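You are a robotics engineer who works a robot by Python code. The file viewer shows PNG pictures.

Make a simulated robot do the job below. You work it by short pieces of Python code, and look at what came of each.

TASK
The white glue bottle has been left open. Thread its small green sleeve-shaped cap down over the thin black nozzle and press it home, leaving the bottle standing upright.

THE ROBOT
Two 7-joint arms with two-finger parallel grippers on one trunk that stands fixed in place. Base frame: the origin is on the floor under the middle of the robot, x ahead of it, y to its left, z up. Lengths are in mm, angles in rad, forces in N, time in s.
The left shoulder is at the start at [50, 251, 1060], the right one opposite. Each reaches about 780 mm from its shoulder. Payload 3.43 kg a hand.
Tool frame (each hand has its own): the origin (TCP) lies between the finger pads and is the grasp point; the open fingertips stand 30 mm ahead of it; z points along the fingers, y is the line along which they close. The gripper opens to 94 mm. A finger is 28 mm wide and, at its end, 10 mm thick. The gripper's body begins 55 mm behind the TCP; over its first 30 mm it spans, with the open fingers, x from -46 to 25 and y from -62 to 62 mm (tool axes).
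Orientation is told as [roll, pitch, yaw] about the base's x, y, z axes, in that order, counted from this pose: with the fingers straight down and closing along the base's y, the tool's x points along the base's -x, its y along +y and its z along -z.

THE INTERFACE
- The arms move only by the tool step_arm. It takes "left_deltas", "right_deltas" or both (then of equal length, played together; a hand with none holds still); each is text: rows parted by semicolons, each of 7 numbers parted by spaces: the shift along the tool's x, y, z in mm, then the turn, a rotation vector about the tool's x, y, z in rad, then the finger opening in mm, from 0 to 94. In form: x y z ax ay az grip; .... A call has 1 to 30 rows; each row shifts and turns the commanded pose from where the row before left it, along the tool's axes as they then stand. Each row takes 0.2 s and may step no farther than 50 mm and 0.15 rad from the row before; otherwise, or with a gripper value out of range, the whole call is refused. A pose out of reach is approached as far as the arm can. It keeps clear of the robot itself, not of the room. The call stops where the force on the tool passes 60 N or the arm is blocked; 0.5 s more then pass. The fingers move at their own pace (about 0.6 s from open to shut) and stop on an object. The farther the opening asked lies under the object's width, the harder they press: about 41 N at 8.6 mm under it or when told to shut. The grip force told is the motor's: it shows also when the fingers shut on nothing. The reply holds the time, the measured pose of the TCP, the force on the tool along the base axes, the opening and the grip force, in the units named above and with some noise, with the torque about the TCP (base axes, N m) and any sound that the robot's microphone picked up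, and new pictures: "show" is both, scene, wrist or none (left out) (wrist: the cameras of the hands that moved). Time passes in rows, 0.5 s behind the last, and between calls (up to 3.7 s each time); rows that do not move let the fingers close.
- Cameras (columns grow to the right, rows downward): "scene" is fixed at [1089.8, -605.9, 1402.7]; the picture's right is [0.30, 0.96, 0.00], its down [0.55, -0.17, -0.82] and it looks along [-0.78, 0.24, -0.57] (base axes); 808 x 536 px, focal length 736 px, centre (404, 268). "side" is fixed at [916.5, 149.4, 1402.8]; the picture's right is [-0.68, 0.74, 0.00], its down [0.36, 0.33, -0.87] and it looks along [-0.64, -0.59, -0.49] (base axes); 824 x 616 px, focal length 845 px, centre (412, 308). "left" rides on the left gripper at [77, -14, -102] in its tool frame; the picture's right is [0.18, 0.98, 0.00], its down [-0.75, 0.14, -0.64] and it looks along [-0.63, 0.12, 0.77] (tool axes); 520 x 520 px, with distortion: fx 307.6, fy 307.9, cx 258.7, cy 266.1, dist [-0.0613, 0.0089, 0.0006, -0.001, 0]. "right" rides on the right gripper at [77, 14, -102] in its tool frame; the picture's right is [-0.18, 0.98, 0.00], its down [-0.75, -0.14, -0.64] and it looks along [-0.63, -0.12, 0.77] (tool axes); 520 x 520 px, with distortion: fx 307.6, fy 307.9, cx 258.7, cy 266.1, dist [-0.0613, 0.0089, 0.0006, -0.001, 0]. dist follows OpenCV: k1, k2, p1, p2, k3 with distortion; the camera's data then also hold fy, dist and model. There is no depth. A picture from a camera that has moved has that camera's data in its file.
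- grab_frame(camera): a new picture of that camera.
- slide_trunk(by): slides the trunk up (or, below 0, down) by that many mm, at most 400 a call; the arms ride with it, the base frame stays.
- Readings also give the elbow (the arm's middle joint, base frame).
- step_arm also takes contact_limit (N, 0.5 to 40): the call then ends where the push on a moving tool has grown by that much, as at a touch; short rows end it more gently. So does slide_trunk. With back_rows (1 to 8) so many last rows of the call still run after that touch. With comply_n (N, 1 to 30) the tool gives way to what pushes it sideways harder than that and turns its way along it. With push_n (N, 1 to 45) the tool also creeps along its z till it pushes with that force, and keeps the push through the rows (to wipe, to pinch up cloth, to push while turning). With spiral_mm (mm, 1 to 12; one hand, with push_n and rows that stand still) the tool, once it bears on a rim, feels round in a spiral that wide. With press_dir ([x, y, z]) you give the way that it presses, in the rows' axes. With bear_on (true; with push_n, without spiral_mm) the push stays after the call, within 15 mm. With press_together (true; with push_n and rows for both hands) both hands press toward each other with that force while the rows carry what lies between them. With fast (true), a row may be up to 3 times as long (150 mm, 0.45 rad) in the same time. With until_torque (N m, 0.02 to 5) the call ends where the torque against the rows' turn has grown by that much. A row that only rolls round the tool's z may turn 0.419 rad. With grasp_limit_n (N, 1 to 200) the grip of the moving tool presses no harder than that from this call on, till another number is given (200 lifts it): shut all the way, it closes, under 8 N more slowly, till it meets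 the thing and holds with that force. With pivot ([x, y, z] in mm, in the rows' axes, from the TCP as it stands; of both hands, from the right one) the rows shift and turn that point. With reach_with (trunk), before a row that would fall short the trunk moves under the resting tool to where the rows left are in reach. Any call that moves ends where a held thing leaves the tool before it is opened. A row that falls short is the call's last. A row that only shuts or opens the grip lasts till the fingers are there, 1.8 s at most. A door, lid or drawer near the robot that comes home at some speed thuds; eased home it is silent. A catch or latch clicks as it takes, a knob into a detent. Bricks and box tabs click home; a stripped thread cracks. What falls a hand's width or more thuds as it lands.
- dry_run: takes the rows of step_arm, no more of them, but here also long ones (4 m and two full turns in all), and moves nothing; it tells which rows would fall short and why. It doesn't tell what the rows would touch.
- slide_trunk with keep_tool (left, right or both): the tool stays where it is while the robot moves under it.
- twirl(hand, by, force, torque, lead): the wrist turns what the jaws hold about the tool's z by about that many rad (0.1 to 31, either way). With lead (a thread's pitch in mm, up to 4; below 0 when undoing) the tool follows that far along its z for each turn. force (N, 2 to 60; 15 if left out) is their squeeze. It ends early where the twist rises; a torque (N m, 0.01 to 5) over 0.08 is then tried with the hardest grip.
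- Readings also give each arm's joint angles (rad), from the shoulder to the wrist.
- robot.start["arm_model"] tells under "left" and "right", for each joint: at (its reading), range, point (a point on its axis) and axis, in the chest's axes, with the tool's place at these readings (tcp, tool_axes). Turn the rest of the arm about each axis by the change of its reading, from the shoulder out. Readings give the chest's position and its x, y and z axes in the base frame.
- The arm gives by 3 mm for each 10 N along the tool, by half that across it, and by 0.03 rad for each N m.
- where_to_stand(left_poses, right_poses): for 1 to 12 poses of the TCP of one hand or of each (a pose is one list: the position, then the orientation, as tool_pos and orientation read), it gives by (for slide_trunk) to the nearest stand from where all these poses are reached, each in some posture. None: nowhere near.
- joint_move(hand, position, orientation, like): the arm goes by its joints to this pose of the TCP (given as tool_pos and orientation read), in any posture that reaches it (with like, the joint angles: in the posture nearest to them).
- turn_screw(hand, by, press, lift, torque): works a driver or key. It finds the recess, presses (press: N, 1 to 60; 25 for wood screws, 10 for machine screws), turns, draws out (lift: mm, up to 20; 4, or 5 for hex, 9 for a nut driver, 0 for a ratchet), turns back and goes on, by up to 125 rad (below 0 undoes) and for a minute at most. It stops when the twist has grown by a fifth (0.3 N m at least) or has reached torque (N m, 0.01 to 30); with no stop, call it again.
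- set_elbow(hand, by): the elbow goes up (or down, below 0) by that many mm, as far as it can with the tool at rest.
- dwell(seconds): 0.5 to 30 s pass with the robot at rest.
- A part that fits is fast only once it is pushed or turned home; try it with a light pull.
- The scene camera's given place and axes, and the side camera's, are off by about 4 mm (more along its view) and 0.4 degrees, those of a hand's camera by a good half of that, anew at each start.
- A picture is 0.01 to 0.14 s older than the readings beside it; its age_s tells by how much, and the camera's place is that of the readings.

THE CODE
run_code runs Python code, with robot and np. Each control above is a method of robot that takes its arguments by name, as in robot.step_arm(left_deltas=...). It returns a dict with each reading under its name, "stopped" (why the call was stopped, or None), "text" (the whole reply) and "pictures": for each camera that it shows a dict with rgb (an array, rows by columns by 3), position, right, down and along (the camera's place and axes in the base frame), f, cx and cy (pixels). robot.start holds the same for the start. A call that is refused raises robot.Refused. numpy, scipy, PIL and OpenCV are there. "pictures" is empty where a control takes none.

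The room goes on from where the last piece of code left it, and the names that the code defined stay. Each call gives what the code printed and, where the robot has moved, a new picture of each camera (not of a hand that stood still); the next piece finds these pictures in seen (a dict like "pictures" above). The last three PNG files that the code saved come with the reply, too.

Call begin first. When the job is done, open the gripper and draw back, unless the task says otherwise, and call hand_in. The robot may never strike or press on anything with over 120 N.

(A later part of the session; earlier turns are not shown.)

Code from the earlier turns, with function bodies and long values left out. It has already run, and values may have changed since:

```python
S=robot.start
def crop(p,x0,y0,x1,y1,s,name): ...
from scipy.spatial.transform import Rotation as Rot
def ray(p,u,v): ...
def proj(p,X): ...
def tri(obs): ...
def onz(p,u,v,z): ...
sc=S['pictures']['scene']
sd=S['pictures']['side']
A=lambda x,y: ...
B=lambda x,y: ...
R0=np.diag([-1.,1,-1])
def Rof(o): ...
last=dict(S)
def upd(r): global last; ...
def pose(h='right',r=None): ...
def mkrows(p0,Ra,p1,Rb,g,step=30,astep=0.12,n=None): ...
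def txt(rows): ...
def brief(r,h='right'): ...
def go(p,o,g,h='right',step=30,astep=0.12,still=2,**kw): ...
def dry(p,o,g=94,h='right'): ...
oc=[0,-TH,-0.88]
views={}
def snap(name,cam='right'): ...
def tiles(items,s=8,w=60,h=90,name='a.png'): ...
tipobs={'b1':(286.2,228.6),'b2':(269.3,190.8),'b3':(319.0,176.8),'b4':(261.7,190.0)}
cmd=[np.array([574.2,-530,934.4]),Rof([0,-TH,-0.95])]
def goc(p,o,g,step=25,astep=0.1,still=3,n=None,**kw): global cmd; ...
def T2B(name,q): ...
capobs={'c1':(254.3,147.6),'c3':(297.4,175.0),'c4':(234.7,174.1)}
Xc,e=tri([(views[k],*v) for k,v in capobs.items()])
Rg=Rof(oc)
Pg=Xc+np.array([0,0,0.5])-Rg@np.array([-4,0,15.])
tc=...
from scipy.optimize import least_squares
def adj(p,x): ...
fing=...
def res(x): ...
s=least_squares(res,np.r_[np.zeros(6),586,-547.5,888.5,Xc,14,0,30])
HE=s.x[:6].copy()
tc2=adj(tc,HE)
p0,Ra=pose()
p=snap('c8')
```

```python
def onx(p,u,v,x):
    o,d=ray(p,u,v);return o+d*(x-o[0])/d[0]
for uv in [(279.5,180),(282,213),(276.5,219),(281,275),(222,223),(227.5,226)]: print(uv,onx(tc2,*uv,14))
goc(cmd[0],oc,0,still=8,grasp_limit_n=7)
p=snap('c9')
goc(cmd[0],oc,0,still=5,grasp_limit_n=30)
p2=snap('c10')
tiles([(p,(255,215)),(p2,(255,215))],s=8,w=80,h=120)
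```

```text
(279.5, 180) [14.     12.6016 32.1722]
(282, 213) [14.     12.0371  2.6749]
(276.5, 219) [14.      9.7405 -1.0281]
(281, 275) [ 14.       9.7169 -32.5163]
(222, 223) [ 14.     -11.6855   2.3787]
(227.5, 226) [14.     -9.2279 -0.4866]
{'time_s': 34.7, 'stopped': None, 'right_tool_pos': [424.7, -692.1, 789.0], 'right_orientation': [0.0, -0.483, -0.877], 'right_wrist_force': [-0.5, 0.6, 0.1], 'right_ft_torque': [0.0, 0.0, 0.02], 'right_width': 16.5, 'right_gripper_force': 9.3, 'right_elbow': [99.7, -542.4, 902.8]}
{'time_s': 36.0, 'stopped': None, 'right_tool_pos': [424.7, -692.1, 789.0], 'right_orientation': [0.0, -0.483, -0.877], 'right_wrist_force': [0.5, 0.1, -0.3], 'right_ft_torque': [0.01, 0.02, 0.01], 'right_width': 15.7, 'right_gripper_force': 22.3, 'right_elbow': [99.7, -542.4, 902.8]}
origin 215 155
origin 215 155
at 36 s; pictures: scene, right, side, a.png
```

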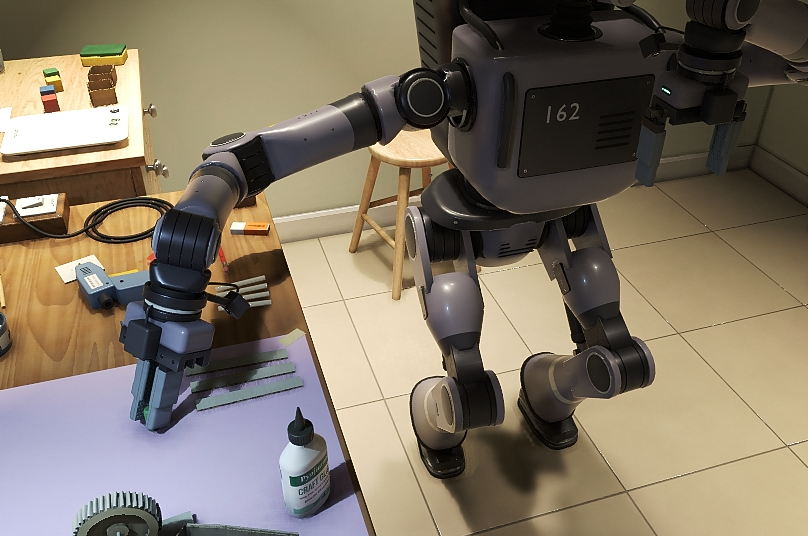

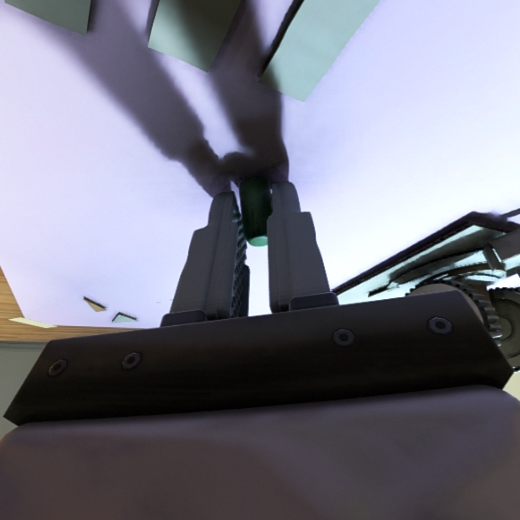

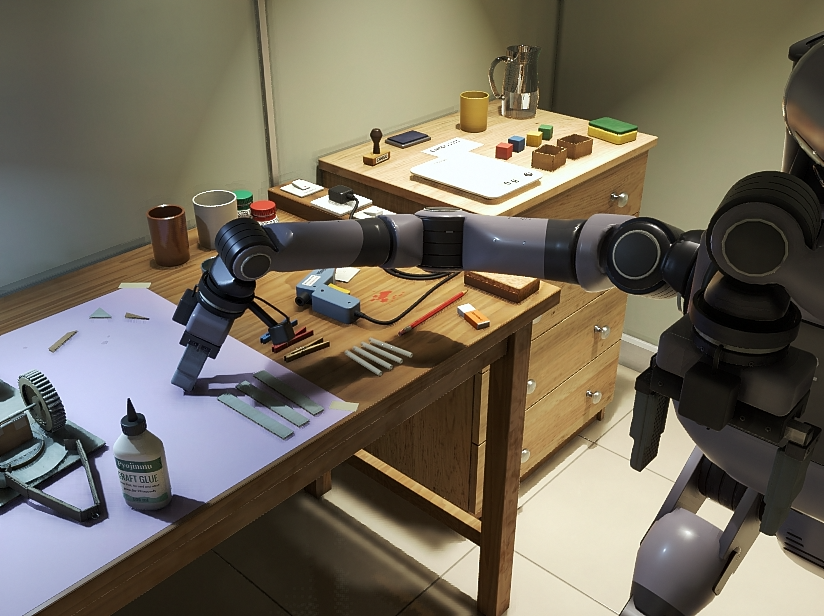

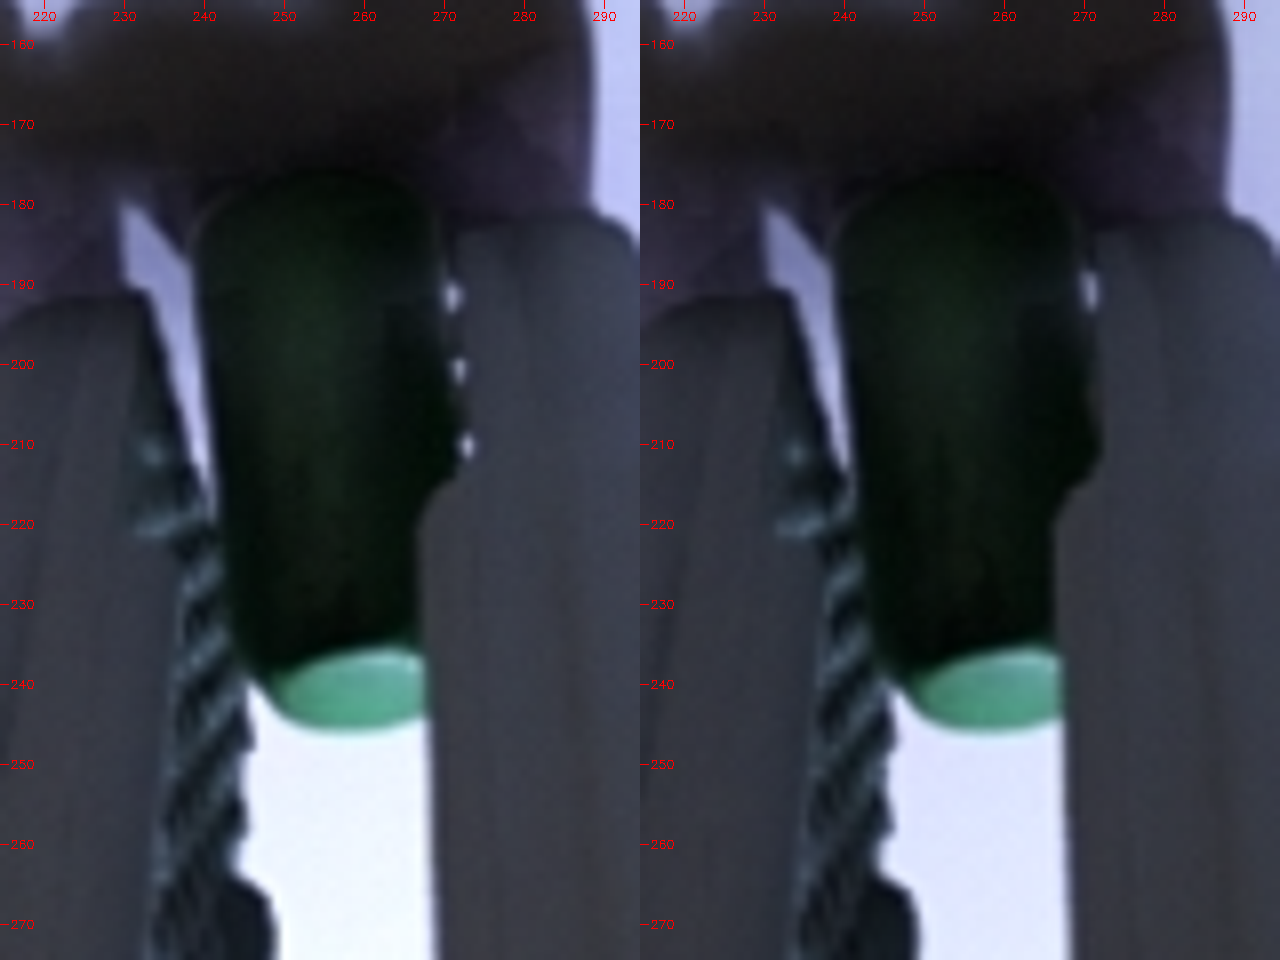

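```python
Pgrasp,Rgrasp=pose()
goc(cmd[0]+np.array([0,0,20.]),oc,0,step=6,still=2)
goc(cmd[0]+np.array([0,0,50.]),oc,0,step=15,still=3)
p=snap('c11');ps=snap('s11','side');pc=snap('sc11','scene')
tiles([(views['c10'],(255,215)),(p,(255,215))],s=8,w=80,h=120)
p0,Ra=pose()
q=p0+Ra@np.array([3,0,28.])
tiles([(ps,proj(ps,q)),(pc,proj(pc,q))],s=10,w=60,h=70,name='b.png')
```

```text
{'time_s': 37.3, 'stopped': None, 'right_tool_pos': [423.7, -691.9, 810.3], 'right_orientation': [0.0, -0.483, -0.877], 'right_wrist_force': [-0.3, -0.5, -0.4], 'right_ft_torque': [-0.02, 0.0, 0.03], 'right_width': 15.7, 'right_gripper_force': 23.0, 'right_elbow': [99.5, -542.2, 905.2]}
{'time_s': 38.8, 'stopped': None, 'right_tool_pos': [423.8, -692.5, 859.3], 'right_orientation': [0.0, -0.483, -0.877], 'right_wrist_force': [-0.1, 0.3, 0.1], 'right_ft_torque': [-0.01, -0.02, 0.02], 'right_width': 15.7, 'right_gripper_force': 23.2, 'right_elbow': [119.0, -536.8, 909.6]}
origin 215 155
origin 215 155
origin 150 302
origin 117 341
at 39 s; pictures: scene, right, side, a.png, b.png
```

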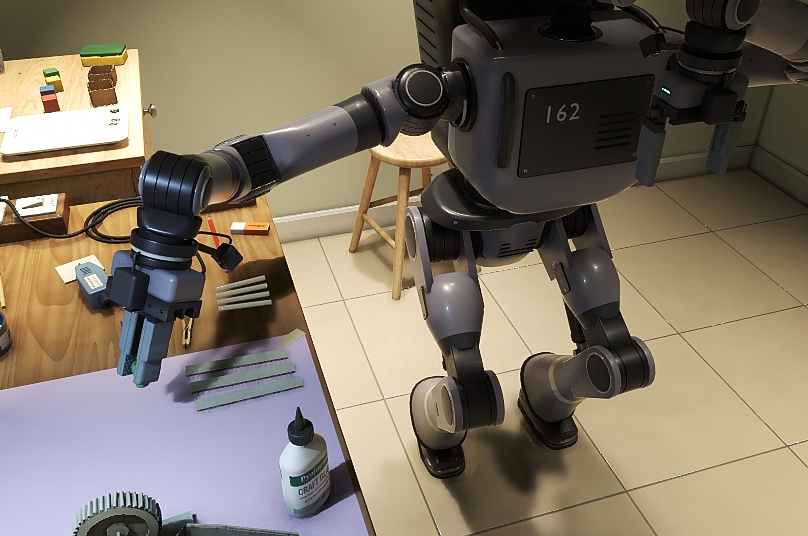

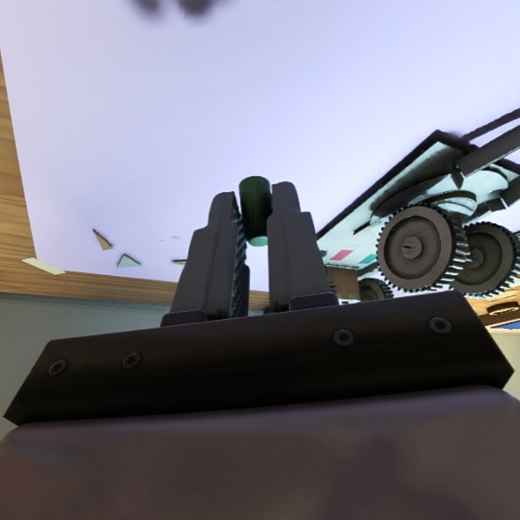

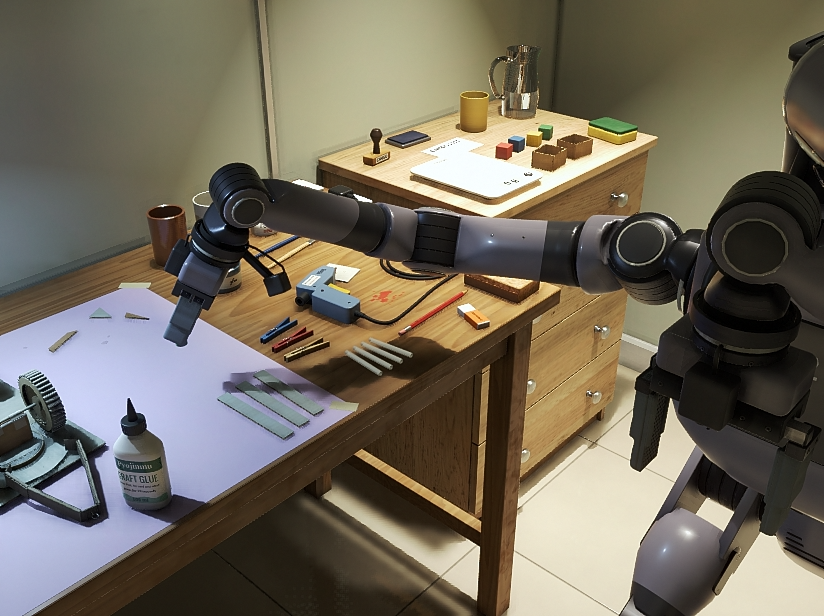

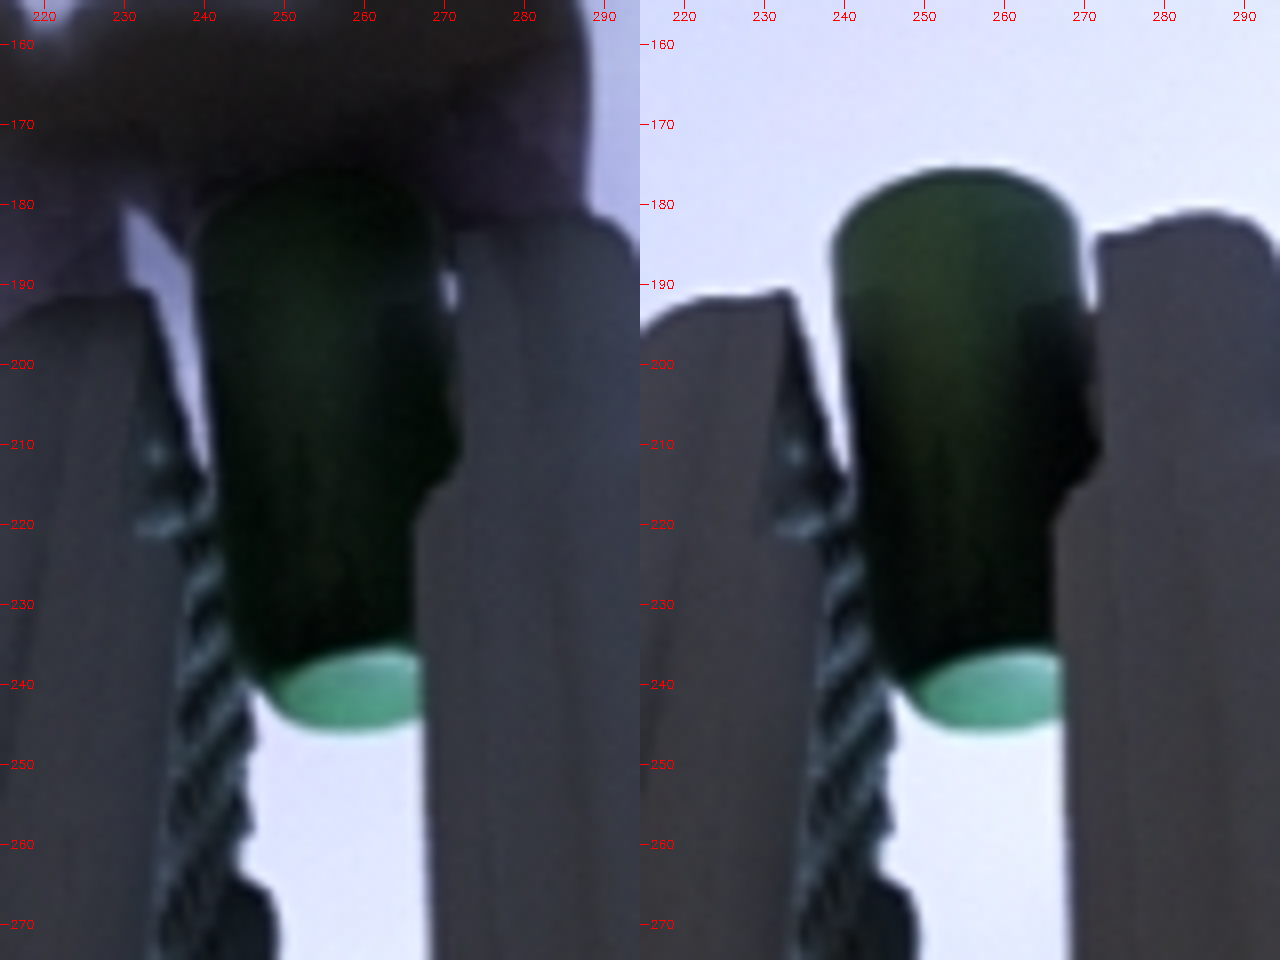

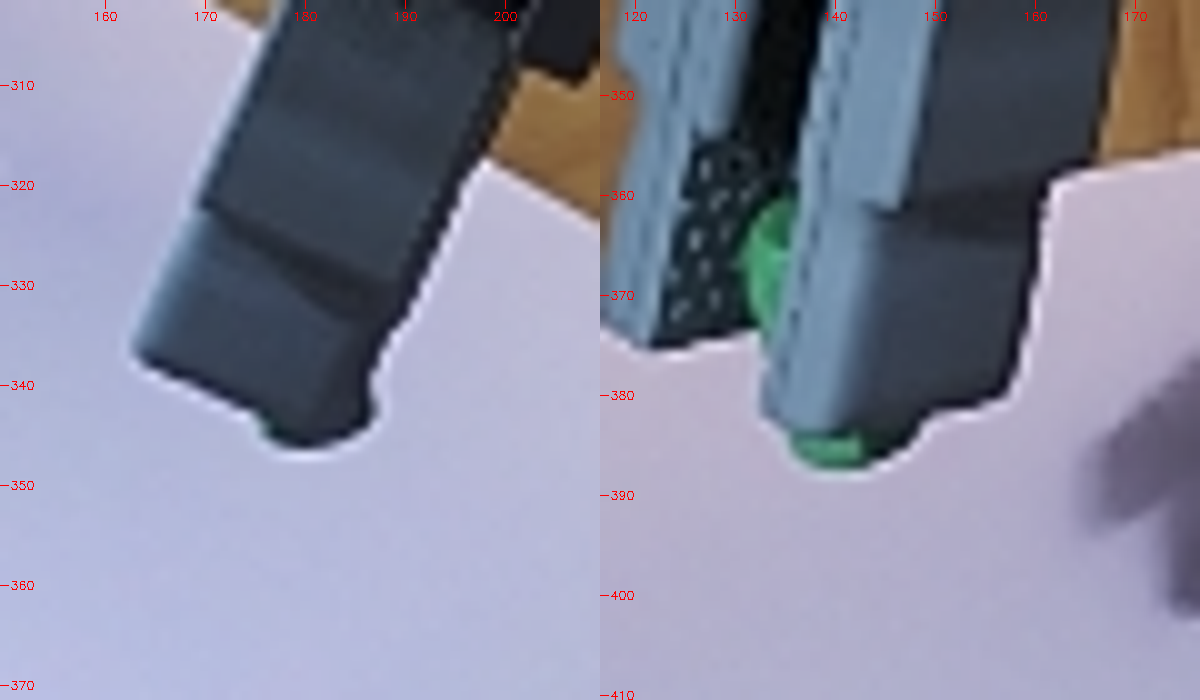

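```python
ax_t=Rgrasp.T@np.array([0,0,-1.])
top_t=Rgrasp.T@(s.x[9:12]-Pgrasp);bot_t=top_t+31.5*ax_t
print(ax_t,top_t,bot_t,proj(tc2,top_t),proj(tc2,bot_t))
TIP=s.x[6:9].copy()
ob=[0,-0.485,-0.52]
Rb_=Rof(ob)
Ph=TIP+np.array([0,0,25.])-Rb_@bot_t;print(Ph)
goc([430,-640,960],[0,-0.485,-0.8],0,step=20,still=1)
r=upd(robot.set_elbow(hand='right',by=100));brief(r);print(r['right_joint angles'])
dry(Ph,ob,0)
```

```text
[ 0.4644 -0.      0.8856] [-4.952  -1.722  13.5343] [ 9.6778 -1.722  41.4309] [256.2631 241.4402] [251.1497 184.9853]
[ 578.0869 -540.9056  955.855 ]
{'time_s': 40.0, 'stopped': 'stopped in row 4 (right hand): the held thing left the tool; the commanded pose is now the measured one', 'right_tool_pos': [425.2, -671.6, 901.5], 'right_orientation': [0.002, -0.486, -0.843], 'right_wrist_force': [-0.1, -0.4, 0.3], 'right_ft_torque': [-0.01, 0.0, 0.04], 'right_width': 4.1, 'right_gripper_force': 0.0, 'right_elbow': [131.7, -533.5, 915.8]}
time_s: 40.0
left_tool_pos: [402.9, -15.8, 988.4]
left_orientation: [0.001, 0.0, -0.001]
left_wrist_force: [-0.5, 0.2, 0.5]
left_ft_torque: [-0.01, 0.01, 0.02]
left_width: 94.3
left_gripper_force: 0.0
left_joint angles: [1.96, 0.026, -1.302, 1.255, -1.264, 1.939, -1.801]
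left_elbow: [322.9, 240.3, 1071.0]
right_tool_pos: [425.2, -671.6, 901.5]
right_orientation: [0.002, -0.486, -0.843]
right_wrist_force: [-0.1, -0.4, 0.3]
right_ft_torque: [-0.01, 0.0, 0.04]
right_width: 4.1
right_gripper_force: 0.0
right_joint angles: [0.93, 1.285, -0.264, 1.309, 0.887, -1.752, 0.518]
right_elbow: [131.7, -533.5, 915.8]
right joints allow a turn about the tool's z of: [3.491, -3.491]
trunk travel left (down, up): [-168.0, 263.0]
chest position: [0.4, 0.4, 952.8]
chest axes: [[1.0, 0.0, 0.0], [0.0, 1.0, -0.0003], [0.0, 0.0003, 1.0]]
heard: thud
stopped in row 4 (right hand): the held thing left the tool; the commanded pose is now the measured one
{'time_s': 43.3, 'stopped': None, 'right_tool_pos': [425.5, -670.9, 903.0], 'right_orientation': [0.004, -0.486, -0.844], 'right_wrist_force': [-0.1, -0.4, -0.1], 'right_ft_torque': [0.03, -0.01, 0.0], 'right_width': 0.0, 'right_gripper_force': 31.7, 'right_elbow': [93.0, -544.0, 1001.1]}
[2.669, 1.395, -2.459, 1.304, 1.37, -1.424, 0.672]
every row is in reach
at 43 s; pictures: scene, right, side
```

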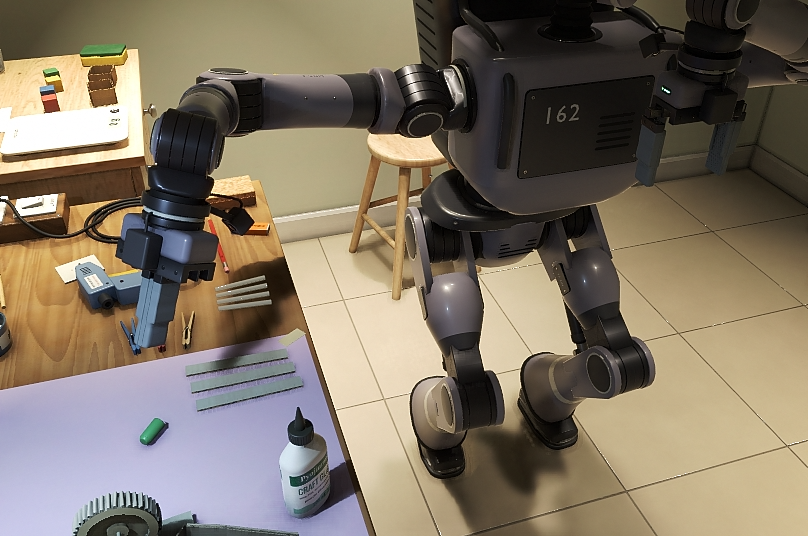

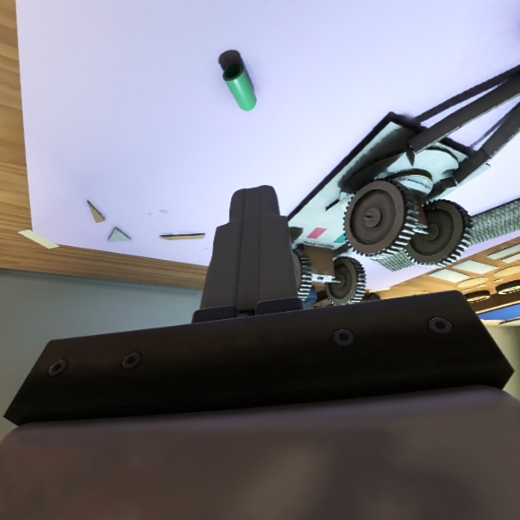

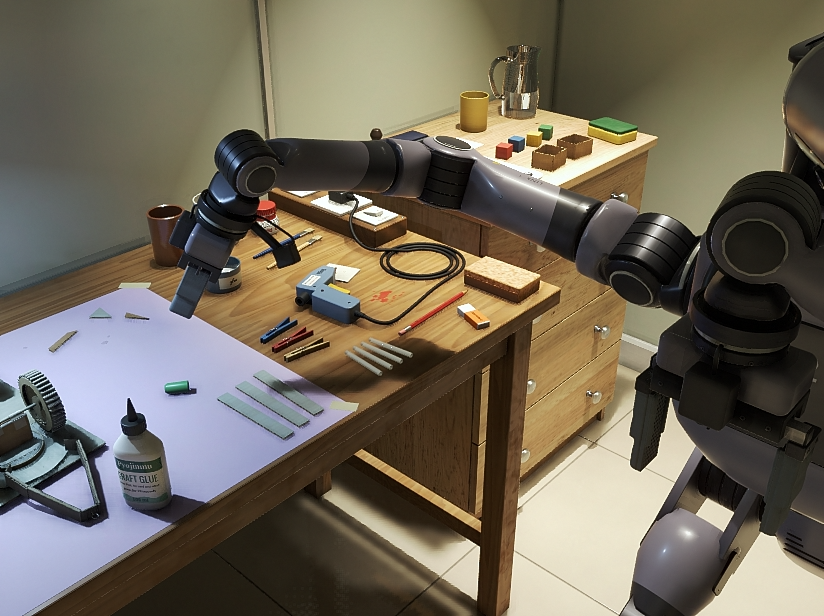

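```python
cmd=list(pose())
p=snap('d1');ps=snap('sd1','side');pc=snap('scd1','scene')
tiles([(p,(238,85))],s=10,w=70,h=80)
tiles([(ps,(178,387)),(pc,(154,431))],s=14,w=44,h=44,name='b.png')
r=upd(robot.dwell(seconds=2));brief(r)
p2=snap('d1b')
print(np.abs(p['rgb'][50:115,210:265].astype(int)-p2['rgb'][50:115,210:265]).mean())
```

```text
origin 203 45
origin 156 365
origin 132 409
{'time_s': 45.3, 'stopped': None, 'right_tool_pos': [425.4, -671.3, 902.5], 'right_orientation': [0.003, -0.486, -0.844], 'right_wrist_force': [0.9, 0.0, 1.0], 'right_ft_torque': [0.02, 0.02, -0.04], 'right_width': 0.0, 'right_gripper_force': 31.9, 'right_elbow': [92.9, -542.6, 1000.0]}
13.093706293706294
at 45 s; pictures: scene, side, a.png, b.png
```

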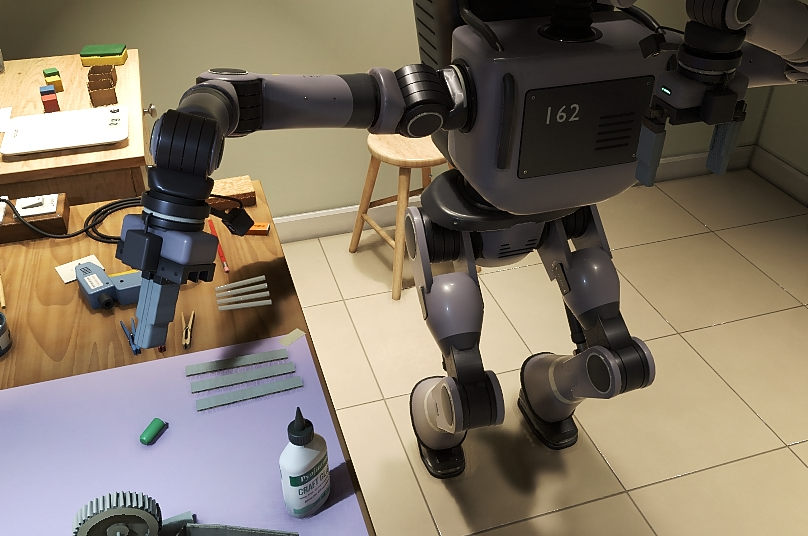

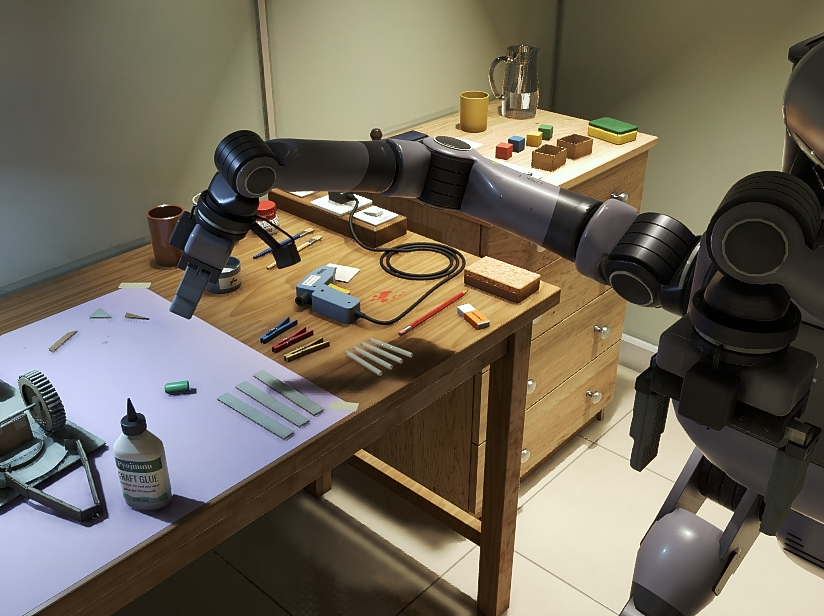

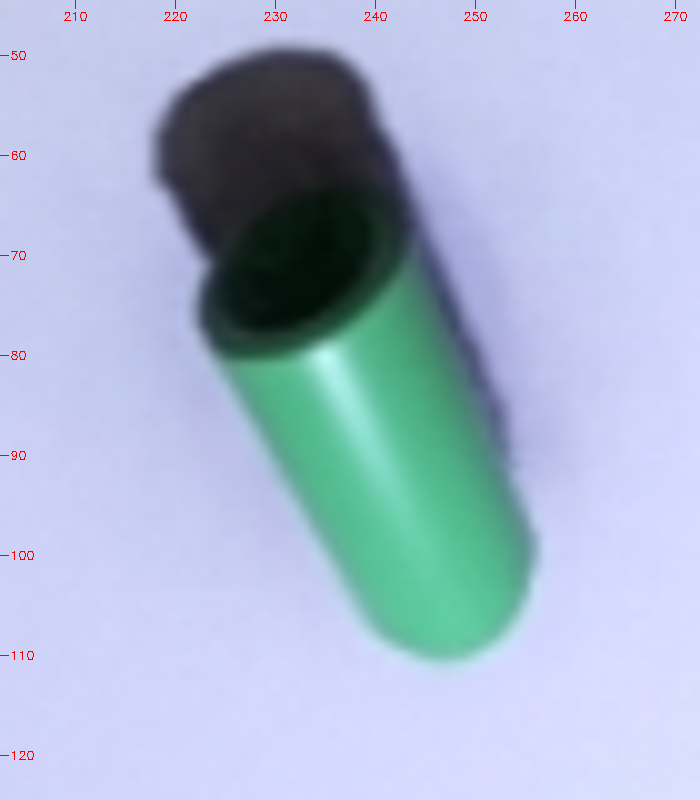

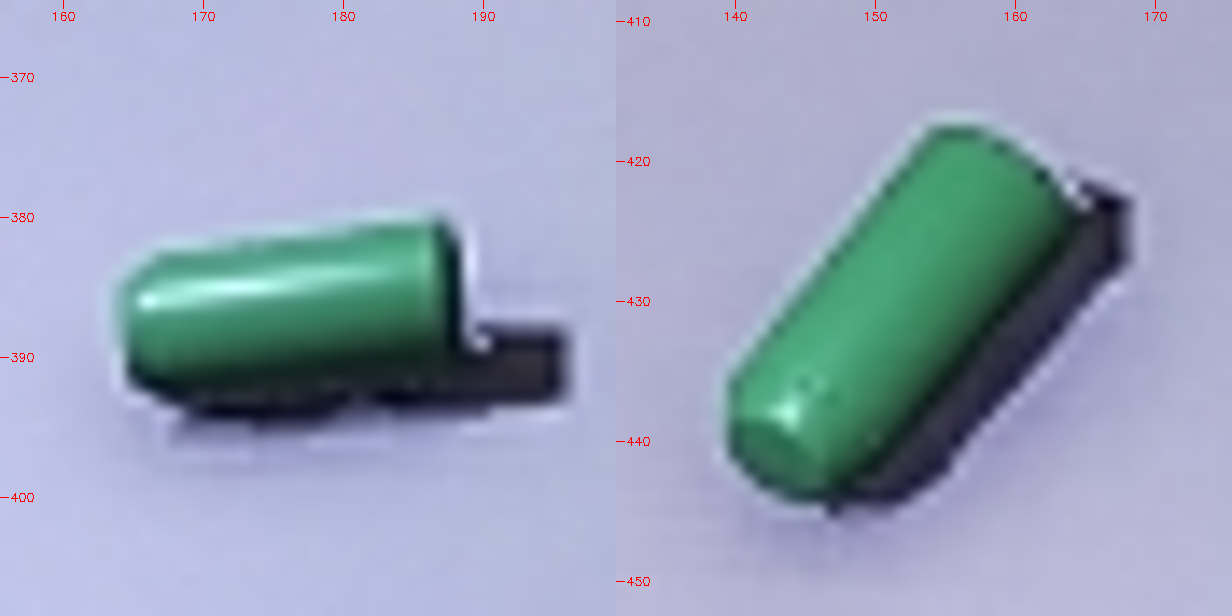

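```python
pa=adj(views['d1'],HE)
Eo=onz(pa,232.5,71.7,755.5);Ec=onz(pa,247.8,104,755)
print(Eo,Ec,np.linalg.norm(Ec-Eo),np.arctan2(*(Ec-Eo)[[1,0]]))
a,_=tri([(views['sd1'],187.2,385.7),(views['scd1'],158.6,422.5)]);b,_=tri([(views['sd1'],164.8,388.2),(views['scd1'],143.2,440.8)])
print(a,b,np.linalg.norm(b-a),np.arctan2(*(b-a)[[1,0]]))
AM=S['arm_model']['right']
q0=np.array(AM['at']);rng=np.array(AM['range']);PT=np.array(AM['point']);AX=np.array(AM['axis']);AX=AX/np.linalg.norm(AX,axis=1)[:,None]
def fk(q,chest):
    R=np.eye(3);t=np.zeros(3);pts=[]
    for i in range(7):
        pts.append(R@PT[i]+t+chest)
        Ri=Rot.from_rotvec(AX[i]*(q[i]-q0[i])).as_matrix()
        t=t+R@(PT[i]-Ri@PT[i]);R=R@Ri
    return R@np.array(AM['tcp'])+t+chest,R@np.array(AM['tool_axes']).T,pts
ch=np.array(last['chest position'])
P_,R_,pts=fk(np.array(last['right_joint angles']),ch);print(P_,pose()[0],Rot.from_matrix(R_@pose()[1].T).as_rotvec(),pts[3])
def ik(P,R,chest,qi,w=0.02,ez=None):
    def f(q):
        p,r,pts=fk(q,chest)
        o=[(p-P),200*Rot.from_matrix(r@R.T).as_rotvec(),w*(q-qi)]
        if ez is not None:o.append([0.003*(pts[3][2]-ez)])
        return np.concatenate(o)
    s_=least_squares(f,np.clip(qi,rng[:,0]+.06,rng[:,1]-.06),bounds=(rng[:,0]+.05,rng[:,1]-.05))
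    p,r,pts=fk(s_.x,chest)
    return s_.x,np.linalg.norm(s_.fun[:6]),pts[3]
yawc=np.arctan2(*(Ec-Eo)[[1,0]])
for th in (4,6,8,10,12,15):
    t=np.radians(th);o=[0,t,yawc+np.pi];R=Rof(o)
    P=Eo+(Ec-Eo)*0.7;P[2]=755.3;P=P-R@np.array([0,0,25.])
    out=[]
    for j7 in (-2.5,2.9):
        q,e,el=ik(P,R,ch,np.array([0.3,1.6,0,0.8,1.3,-1.4,j7]));out.append((q.round(2),round(e,1),el.round()))
    print(th,P.round(1),robot.where_to_stand(right_poses=[list(P)+o])['text'],out)
```

```text
[ 435.1389 -695.2009  755.5   ] [ 458.0147 -713.1253  755.    ] 29.0660436353446 -0.6646310557074907
[ 429.7142 -702.3576  757.9264] [ 452.8047 -720.2491  757.2575] 29.218614881833332 -0.6592119905675695
[ 425.0736 -671.6697  902.0426] [ 425.4 -671.3  902.5] [-0.0005  0.0014 -0.0011] [  93.0219 -541.8132 1001.097 ]
4 [ 449.8 -706.7  780.2] by: None [(array([ 1.67,  1.15, -1.69,  0.63,  1.57, -1.46, -2.95]), np.float64(20.5), array([ 189., -515.,  963.])), (array([ 1.52,  0.85,  0.06,  0.14, -0.01, -1.59,  2.95]), np.float64(4.8), array([ 246., -476.,  961.]))]
6 [ 449.1 -706.1  780.2] by: None [(array([ 1.67,  1.17, -1.69,  0.65,  1.57, -1.44, -2.95]), np.float64(16.0), array([ 184., -517.,  962.])), (array([ 1.55,  0.86, -0.02,  0.08,  0.05, -1.54,  2.95]), np.float64(0.3), array([ 245., -476.,  968.]))]
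8 [ 448.4 -705.6  780.1] by: None [(array([ 1.67,  1.18, -1.69,  0.68,  1.57, -1.42, -2.95]), np.float64(11.6), array([ 180., -519.,  962.])), (array([ 1.62,  0.82,  1.56,  0.08, -1.57, -1.48,  2.9 ]), np.float64(5.7), array([ 239., -482.,  960.]))]
10 [ 447.7 -705.1  779.9] by: None [(array([ 1.68,  1.2 , -1.7 ,  0.71,  1.57, -1.39, -2.95]), np.float64(7.4), array([ 175., -521.,  962.])), (array([ 1.18,  0.82,  0.3 ,  0.59,  0.03, -1.73,  2.95]), np.float64(0.0), array([ 240., -473.,  893.]))]
12 [ 447.1 -704.5  779.8] by: None [(array([ 1.68,  1.22, -1.7 ,  0.74,  1.57, -1.37, -2.95]), np.float64(3.2), array([ 170., -524.,  962.])), (array([ 1.11,  0.81,  0.35,  0.69,  0.04, -1.74,  2.95]), np.float64(0.0), array([ 238., -471.,  878.]))]
15 [ 446.1 -703.8  779.4] by: 0.0 [(array([ 1.24,  1.23, -0.94,  0.81,  1.22, -1.47, -2.95]), np.float64(0.0), array([ 162., -526.,  925.])), (array([ 1.02,  0.79,  0.42,  0.81,  0.05, -1.75,  2.95]), np.float64(0.0), array([ 234., -467.,  860.]))]
at 45 s; pictures: scene, side
```

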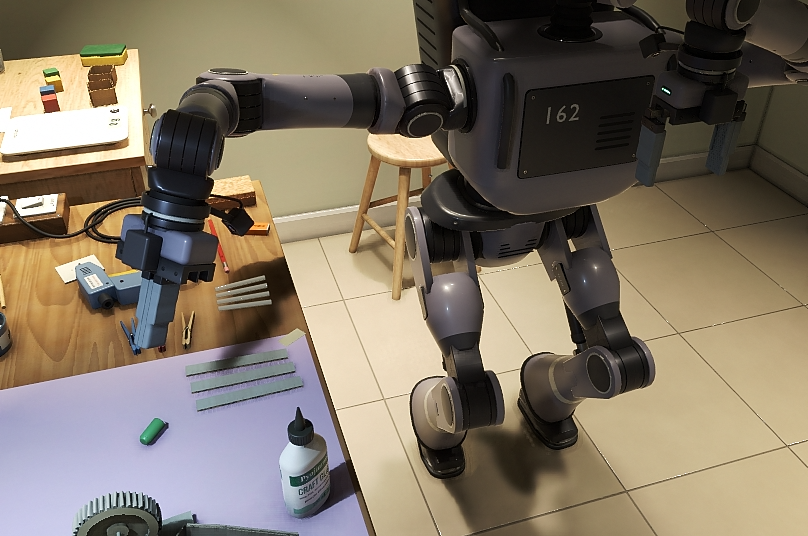

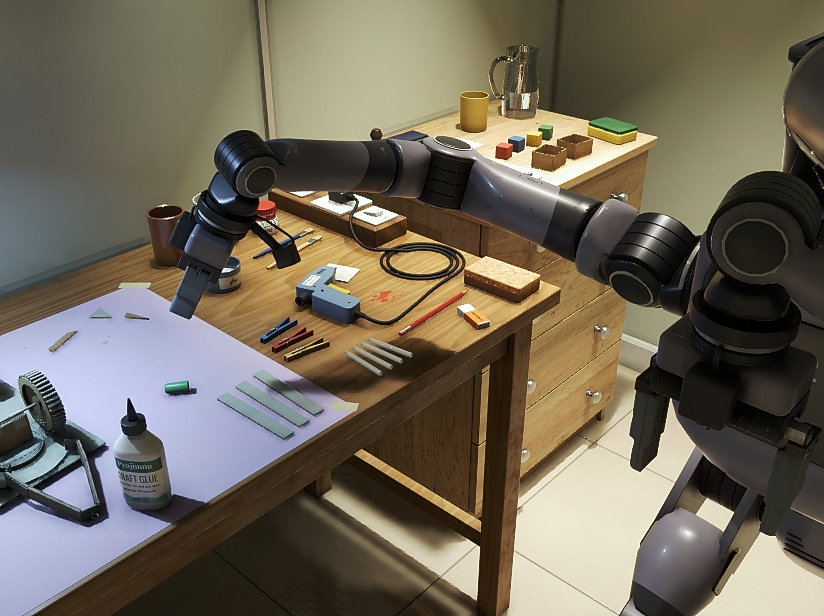

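```python
def Rf(th,hd): return Rof([0,th,hd+np.pi])
def eul(R): return Rot.from_matrix(R@R0).as_euler('xyz')
def show(P,R,qi,ez=None,chest=ch):
    q,e,el=ik(np.array(P,float),R,chest,np.array(qi,float),ez=ez);print(np.round(P),q.round(2),round(e,2),el.round());return q
t1=np.radians(13)
q=show([447,-704,780],Rf(t1,yawc),[0.2,1.7,0,0.8,-1.7,1.4,0.3])
qg=q
q=show([440,-690,850],Rf(t1+.2,yawc),q)
for th,P,hd in ((0.7,[450,-660,900],-0.66),(1.0,[470,-630,920],-0.6),(1.3,[490,-600,930],-0.55),(1.57,[510,-570,930],-0.5),(t1+np.pi/2,[530,-550,930],-0.5),(t1+np.pi/2,[565,-536,925],-0.5),(t1+np.pi/2,[565,-536,877],-0.5)):
    q=show(P,Rf(th,hd),q)
for hd in (-0.2,-0.5,-0.8,-1.1):
    R=Rf(t1+np.pi/2,hd);P=np.array([586,-548,884])-R@np.array([0,0,25.])
    print(hd,robot.where_to_stand(right_poses=[list(P)+list(eul(R)),list(P+[0,0,50])+list(eul(R))])['text'])
for th in (12,13,14,15):
    R=Rf(np.radians(th),yawc);P=np.array([454,-710,755])-R@np.array([0,0,25.])
    print(th,robot.where_to_stand(right_poses=[list(P)+list(eul(R))])['text'])
print('edge',onz(sc,376,535,750),onz(sc,260,181,750),onz(sd,560,289,750))
```

```text
[ 447 -704  780] [-1.02  2.04  0.46  0.74 -0.97  1.14  0.11] 0.0 [ 181. -512. 1011.]
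[ 440 -690  850] [-0.47  1.88  0.32  1.14 -1.4   1.13  0.38] 0.0 [ 111. -533. 1028.]
[ 450 -660  900] [-0.2   1.66  0.42  1.47 -1.9   1.21  0.62] 0.0 [  74. -547.  981.]
[ 470 -630  920] [-0.17  1.48  0.49  1.71 -2.27  1.12  0.75] 0.0 [  64. -548.  932.]
[ 490 -600  930] [-0.14  1.37  0.4   1.86 -2.66  0.95  0.95] 0.0 [  61. -544.  896.]
[ 510 -570  930] [ 0.53  0.27  0.68  1.89 -2.81  0.94 -0.34] 12.52 [ 207. -342.  715.]
[ 530 -550  930] [ 0.56  0.09  0.68  1.84 -2.81  0.61 -0.52] 0.0 [ 219. -290.  709.]
[ 565 -536  925] [ 0.67 -0.01  0.71  1.73 -2.81  0.55 -0.68] 0.0 [ 247. -260.  727.]
[ 565 -536  877] [ 0.55  0.01  0.68  1.68 -2.7   0.41 -0.7 ] 0.0 [ 218. -266.  705.]
-0.2 by: 0.0
-0.5 by: 0.0
-0.8 by: 0.0
-1.1 by: 0.0
12 by: None
13 by: None
14 by: None
15 by: 0.0
edge [ 643.6472 -497.8398  750.    ] [-149.196  -503.1442  750.    ] [-146.5249 -494.893   750.    ]
at 45 s; pictures: scene, side
```

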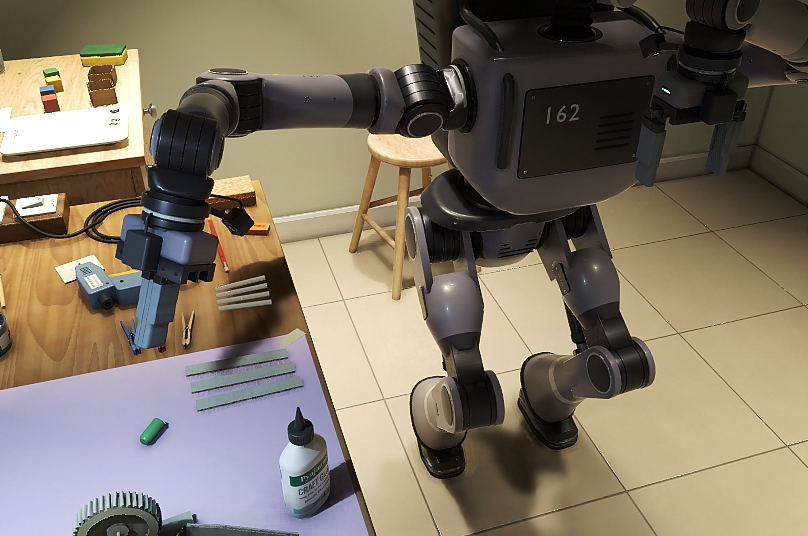

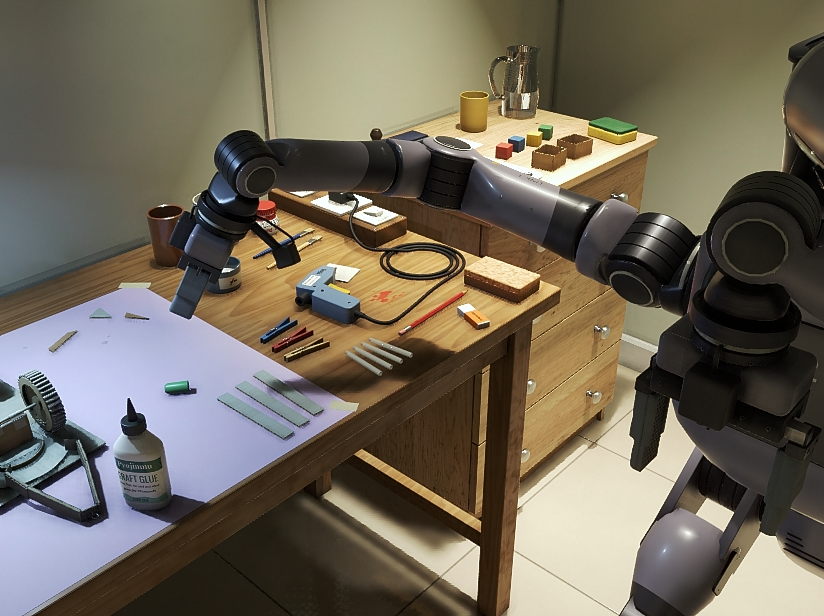

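```python
t1=np.radians(15)
def ike(P,R,chest,qi,ez):
    def f(q):
        p,r,pts=fk(q,chest)
        return np.concatenate([(p-P),200*Rot.from_matrix(r@R.T).as_rotvec(),0.002*(q-qi),[0.05*(pts[3][2]-ez)]])
    s_=least_squares(f,np.array(qi,float),max_nfev=200)
    return s_.x,np.linalg.norm(s_.fun[:6]),fk(s_.x,chest)[2][3]
def wrap(a): return (a+np.pi)%(2*np.pi)-np.pi
def both(P,R,ezs,qi):
    for ez in ezs:
        q,e,el=ike(np.array(P,float),R,ch,qi,ez);qi=q
        q2=q.copy();q2[4]+=np.pi;q2[5]*=-1;q2[6]+=np.pi
        print('  ',el.round(),round(e,1),wrap(q).round(2),wrap(q2)[4:].round(2))
print('grasp');both([447,-704,780],Rf(t1,yawc),(1030,1000,970,940,910,880),[-0.8,2.0,0.3,0.8,2.0,-1.1,-2.9])
for hd in (-0.3,-0.6,-0.9):
    R=Rf(t1+np.pi/2,hd);P=np.array([586,-548,900])-R@np.array([0,0,25.])
    print('final',hd);both(P,R,(1080,1020,960,900,840,780,720),[-0.5,2.0,0.3,1.7,0.0,-1.1,-1.9])
```

```text
grasp
   [ 183. -506. 1030.] 0.0 [-0.91  2.1   0.17  0.81  2.36 -1.03 -3.06] [-0.78  1.03  0.08]
   [ 166. -521. 1000.] 0.0 [-1.05  1.96  0.66  0.81  1.96 -1.16 -2.96] [-1.19  1.16  0.18]
   [ 159. -528.  970.] 0.0 [-1.34  1.89  1.24  0.81  1.64 -1.28 -2.93] [-1.5   1.28  0.21]
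   [ 160. -528.  940.] 0.0 [-1.73  1.89  1.9   0.81  1.36 -1.41 -2.94] [-1.78  1.41  0.2 ]
   [ 169. -521.  910.] 0.0 [-2.03  1.96  2.49  0.81  1.06 -1.53 -2.98] [-2.08  1.53  0.16]
   [ 190. -504.  880.] 0.0 [-2.17  2.11  3.    0.81  0.67 -1.66 -3.09] [-2.47  1.66  0.05]
final -0.3
   [ 224. -456. 1080.] 0.0 [-0.84  2.39 -0.16  1.66 -0.48 -1.28 -0.1 ] [2.66 1.28 3.04]
   [ 161. -519. 1020.] 0.0 [-0.87  2.    0.24  1.66 -0.7  -1.06 -0.47] [2.45 1.06 2.68]
   [ 128. -539.  960.] 0.0 [-1.3   1.78  0.89  1.66 -0.8  -0.88 -0.7 ] [2.34 0.88 2.44]
   [ 109. -539.  900.] 0.0 [-2.44  1.78  2.23  1.66 -0.85 -0.71 -0.92] [2.29 0.71 2.22]
   [ 101. -523.  840.] 0.0 [-2.87  1.97  2.85  1.66 -0.84 -0.53 -1.19] [2.3  0.53 1.95]
   [ 106. -489.  780.] 0.0 [-2.93  2.22 -3.13  1.66 -0.67 -0.35 -1.63] [2.47 0.35 1.51]
   [ 136. -418.  720.] 0.0 [-2.86  2.56 -2.84  1.66  0.22 -0.25 -2.89] [-2.92  0.25  0.25]
final -0.6
   [ 248. -433. 1080.] 0.0 [-0.91  2.49 -0.02  1.68 -0.06 -1.39 -0.35] [3.09 1.39 2.79]
   [ 197. -501. 1020.] 0.0 [-1.02  2.12  0.42  1.68 -0.31 -1.32 -0.74] [2.83 1.32 2.4 ]
   [ 167. -525.  960.] 0.0 [-1.41  1.92  1.    1.68 -0.47 -1.22 -1.  ] [2.67 1.22 2.14]
   [ 148. -528.  900.] 0.0 [-2.1   1.89  1.88  1.68 -0.58 -1.1  -1.22] [2.56 1.1  1.92]
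   [ 138. -513.  840.] 0.0 [-2.59  2.03  2.54  1.68 -0.67 -0.97 -1.44] [2.47 0.97 1.71]
   [ 137. -479.  780.] 0.0 [-2.77  2.25  2.92  1.68 -0.73 -0.8  -1.69] [2.41 0.8  1.45]
   [ 155. -407.  720.] 0.0 [-2.79  2.6  -3.02  1.68 -0.71 -0.56 -2.11] [2.43 0.56 1.03]
final -0.9
   [ 291. -370. 1080.] 0.0 [-1.01  2.73 -0.03  1.57  0.45 -1.46 -0.41] [-2.69  1.46  2.73]
   [ 243. -467. 1020.] 0.0 [-1.15  2.29  0.53  1.57  0.02 -1.57 -0.86] [-3.13  1.57  2.28]
   [ 217. -497.  960.] 0.0 [-1.46  2.11  1.06  1.57 -0.24 -1.54 -1.13] [2.9  1.54 2.01]
   [ 200. -504.  900.] 0.0 [-1.92  2.06  1.69  1.57 -0.45 -1.46 -1.35] [2.69 1.46 1.79]
   [ 188. -491.  840.] 0.0 [-2.32  2.16  2.27  1.57 -0.65 -1.34 -1.55] [2.5  1.34 1.59]
   [ 184. -455.  780.] 0.0 [-2.56  2.36  2.72  1.57 -0.84 -1.16 -1.75] [2.31 1.16 1.39]
   [ 197. -368.  720.] 0.0 [-2.65  2.74 -3.11  1.57 -1.08 -0.83 -2.02] [2.07 0.83 1.12]
at 45 s; pictures: none, as the robot has not moved
```

```python
def path_rows(wps,g,step=40,astep=0.14,start=None):
    p0,Ra=start or cmd;rows=[]
    for P,R in wps:
        P=np.array(P,float);rows+=mkrows(p0,Ra,P,R,g,step,astep);p0,Ra=P,R
    return rows
def long_rows(wps,g,start=None):
    p0,Ra=start or cmd;rows=[]
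    for P,R in wps:
        P=np.array(P,float);rows+=mkrows(p0,Ra,P,R,g,n=2);p0,Ra=P,R
    return rows
Rz=lambda a:Rot.from_rotvec([0,0,a]).as_matrix()
Ra0=Rof([0,-0.38,yawc]);Pa=np.array([420,-670,880.])
wps=[(Pa,Ra0),(Pa,Ra0@Rz(-1.5)),(Pa,Ra0@Rz(-np.pi+1e-3)),([440,-698,820],Rf(0.3,yawc)),([447,-704,780],Rf(t1,yawc))]
print(robot.dry_run(right_deltas=txt(long_rows(wps,40)))['text'])
wps+=[([440,-698,830],Rf(0.35,yawc)),([450,-660,900],Rf(0.8,yawc)),([470,-630,920],Rf(1.3,-0.6)),([490,-590,930],Rf(t1+np.pi/2,-0.55)),([565,-536,930],Rf(t1+np.pi/2,-0.5)),([565,-536,877],Rf(t1+np.pi/2,-0.5))]
try: print(robot.dry_run(right_deltas=txt(long_rows(wps,40)))['text'])
except Exception as e: print(e)
```

```text
every row is in reach
every row is in reach
at 45 s; pictures: scene, side
```

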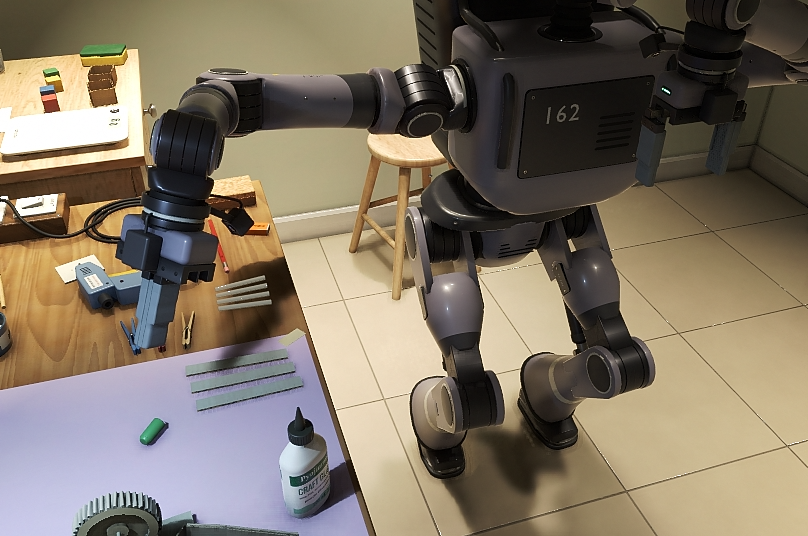

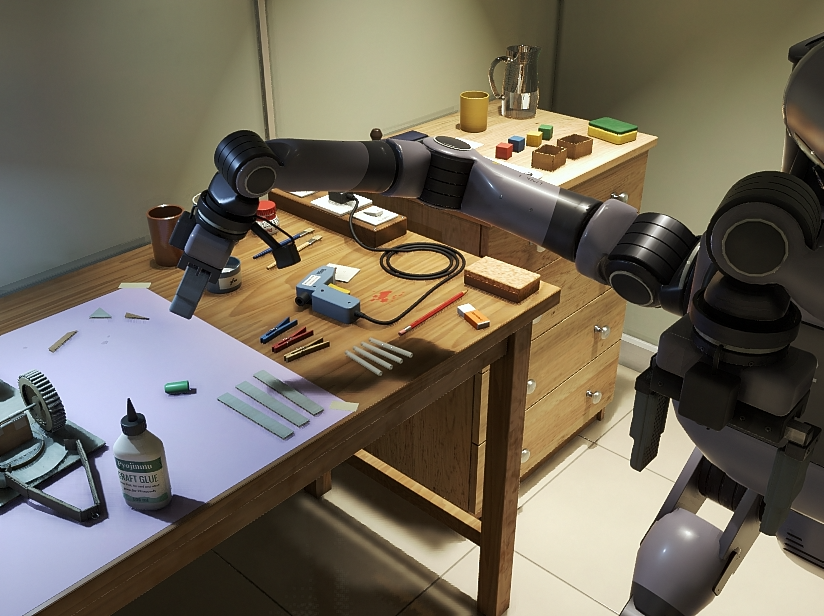

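```python
goc(Pa,Ra0,40,still=3);snap('d2')
goc(Pa,Ra0@Rz(-1.5),40,astep=0.14,still=3);snap('d3')
goc(Pa,Ra0@Rz(-np.pi+1e-3),40,astep=0.14,still=3);snap('d4')
goc([440,-698,825],Rf(0.29,yawc),40,step=15,still=3);snap('d5')
print(last['right_joint angles'])
mid=(Eo+Ec)/2
tiles([(views[k],proj(adj(views[k],HE),mid)) for k in ('d2','d3')],s=9,w=70,h=80)
tiles([(views[k],proj(adj(views[k],HE),mid)) for k in ('d4','d5')],s=9,w=70,h=80,name='b.png')
```

```text
{'time_s': 46.5, 'stopped': None, 'right_tool_pos': [420.0, -670.9, 878.3], 'right_orientation': [0.001, -0.384, -0.668], 'right_wrist_force': [0.7, -0.3, -1.3], 'right_ft_torque': [-0.01, 0.0, 0.0], 'right_width': 40.2, 'right_gripper_force': 0.2, 'right_elbow': [93.1, -542.4, 991.4]}
{'time_s': 49.4, 'stopped': None, 'right_tool_pos': [419.5, -670.9, 878.6], 'right_orientation': [-0.378, -0.021, 0.838], 'right_wrist_force': [-0.9, -0.1, 0.2], 'right_ft_torque': [-0.01, 0.01, -0.01], 'right_width': 40.2, 'right_gripper_force': 0.0, 'right_elbow': [101.4, -541.7, 986.5]}
{'time_s': 52.5, 'stopped': None, 'right_tool_pos': [419.1, -669.1, 879.5], 'right_orientation': [0.004, 0.384, 2.47], 'right_wrist_force': [-0.2, -0.5, -0.3], 'right_ft_torque': [-0.01, -0.02, 0.02], 'right_width': 40.2, 'right_gripper_force': 0.1, 'right_elbow': [95.5, -544.4, 987.2]}
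{'time_s': 54.2, 'stopped': None, 'right_tool_pos': [441.5, -698.2, 825.3], 'right_orientation': [-0.001, 0.292, 2.475], 'right_wrist_force': [-0.3, -1.4, -0.4], 'right_ft_torque': [-0.02, -0.02, 0.0], 'right_width': 40.2, 'right_gripper_force': 0.1, 'right_elbow': [142.8, -530.0, 998.3]}
[2.096, 1.286, -2.15, 0.913, 1.651, -1.318, -2.878]
origin 206 96
origin 228 90
origin 236 111
origin 228 158
at 54 s; pictures: scene, right, side, a.png, b.png
```

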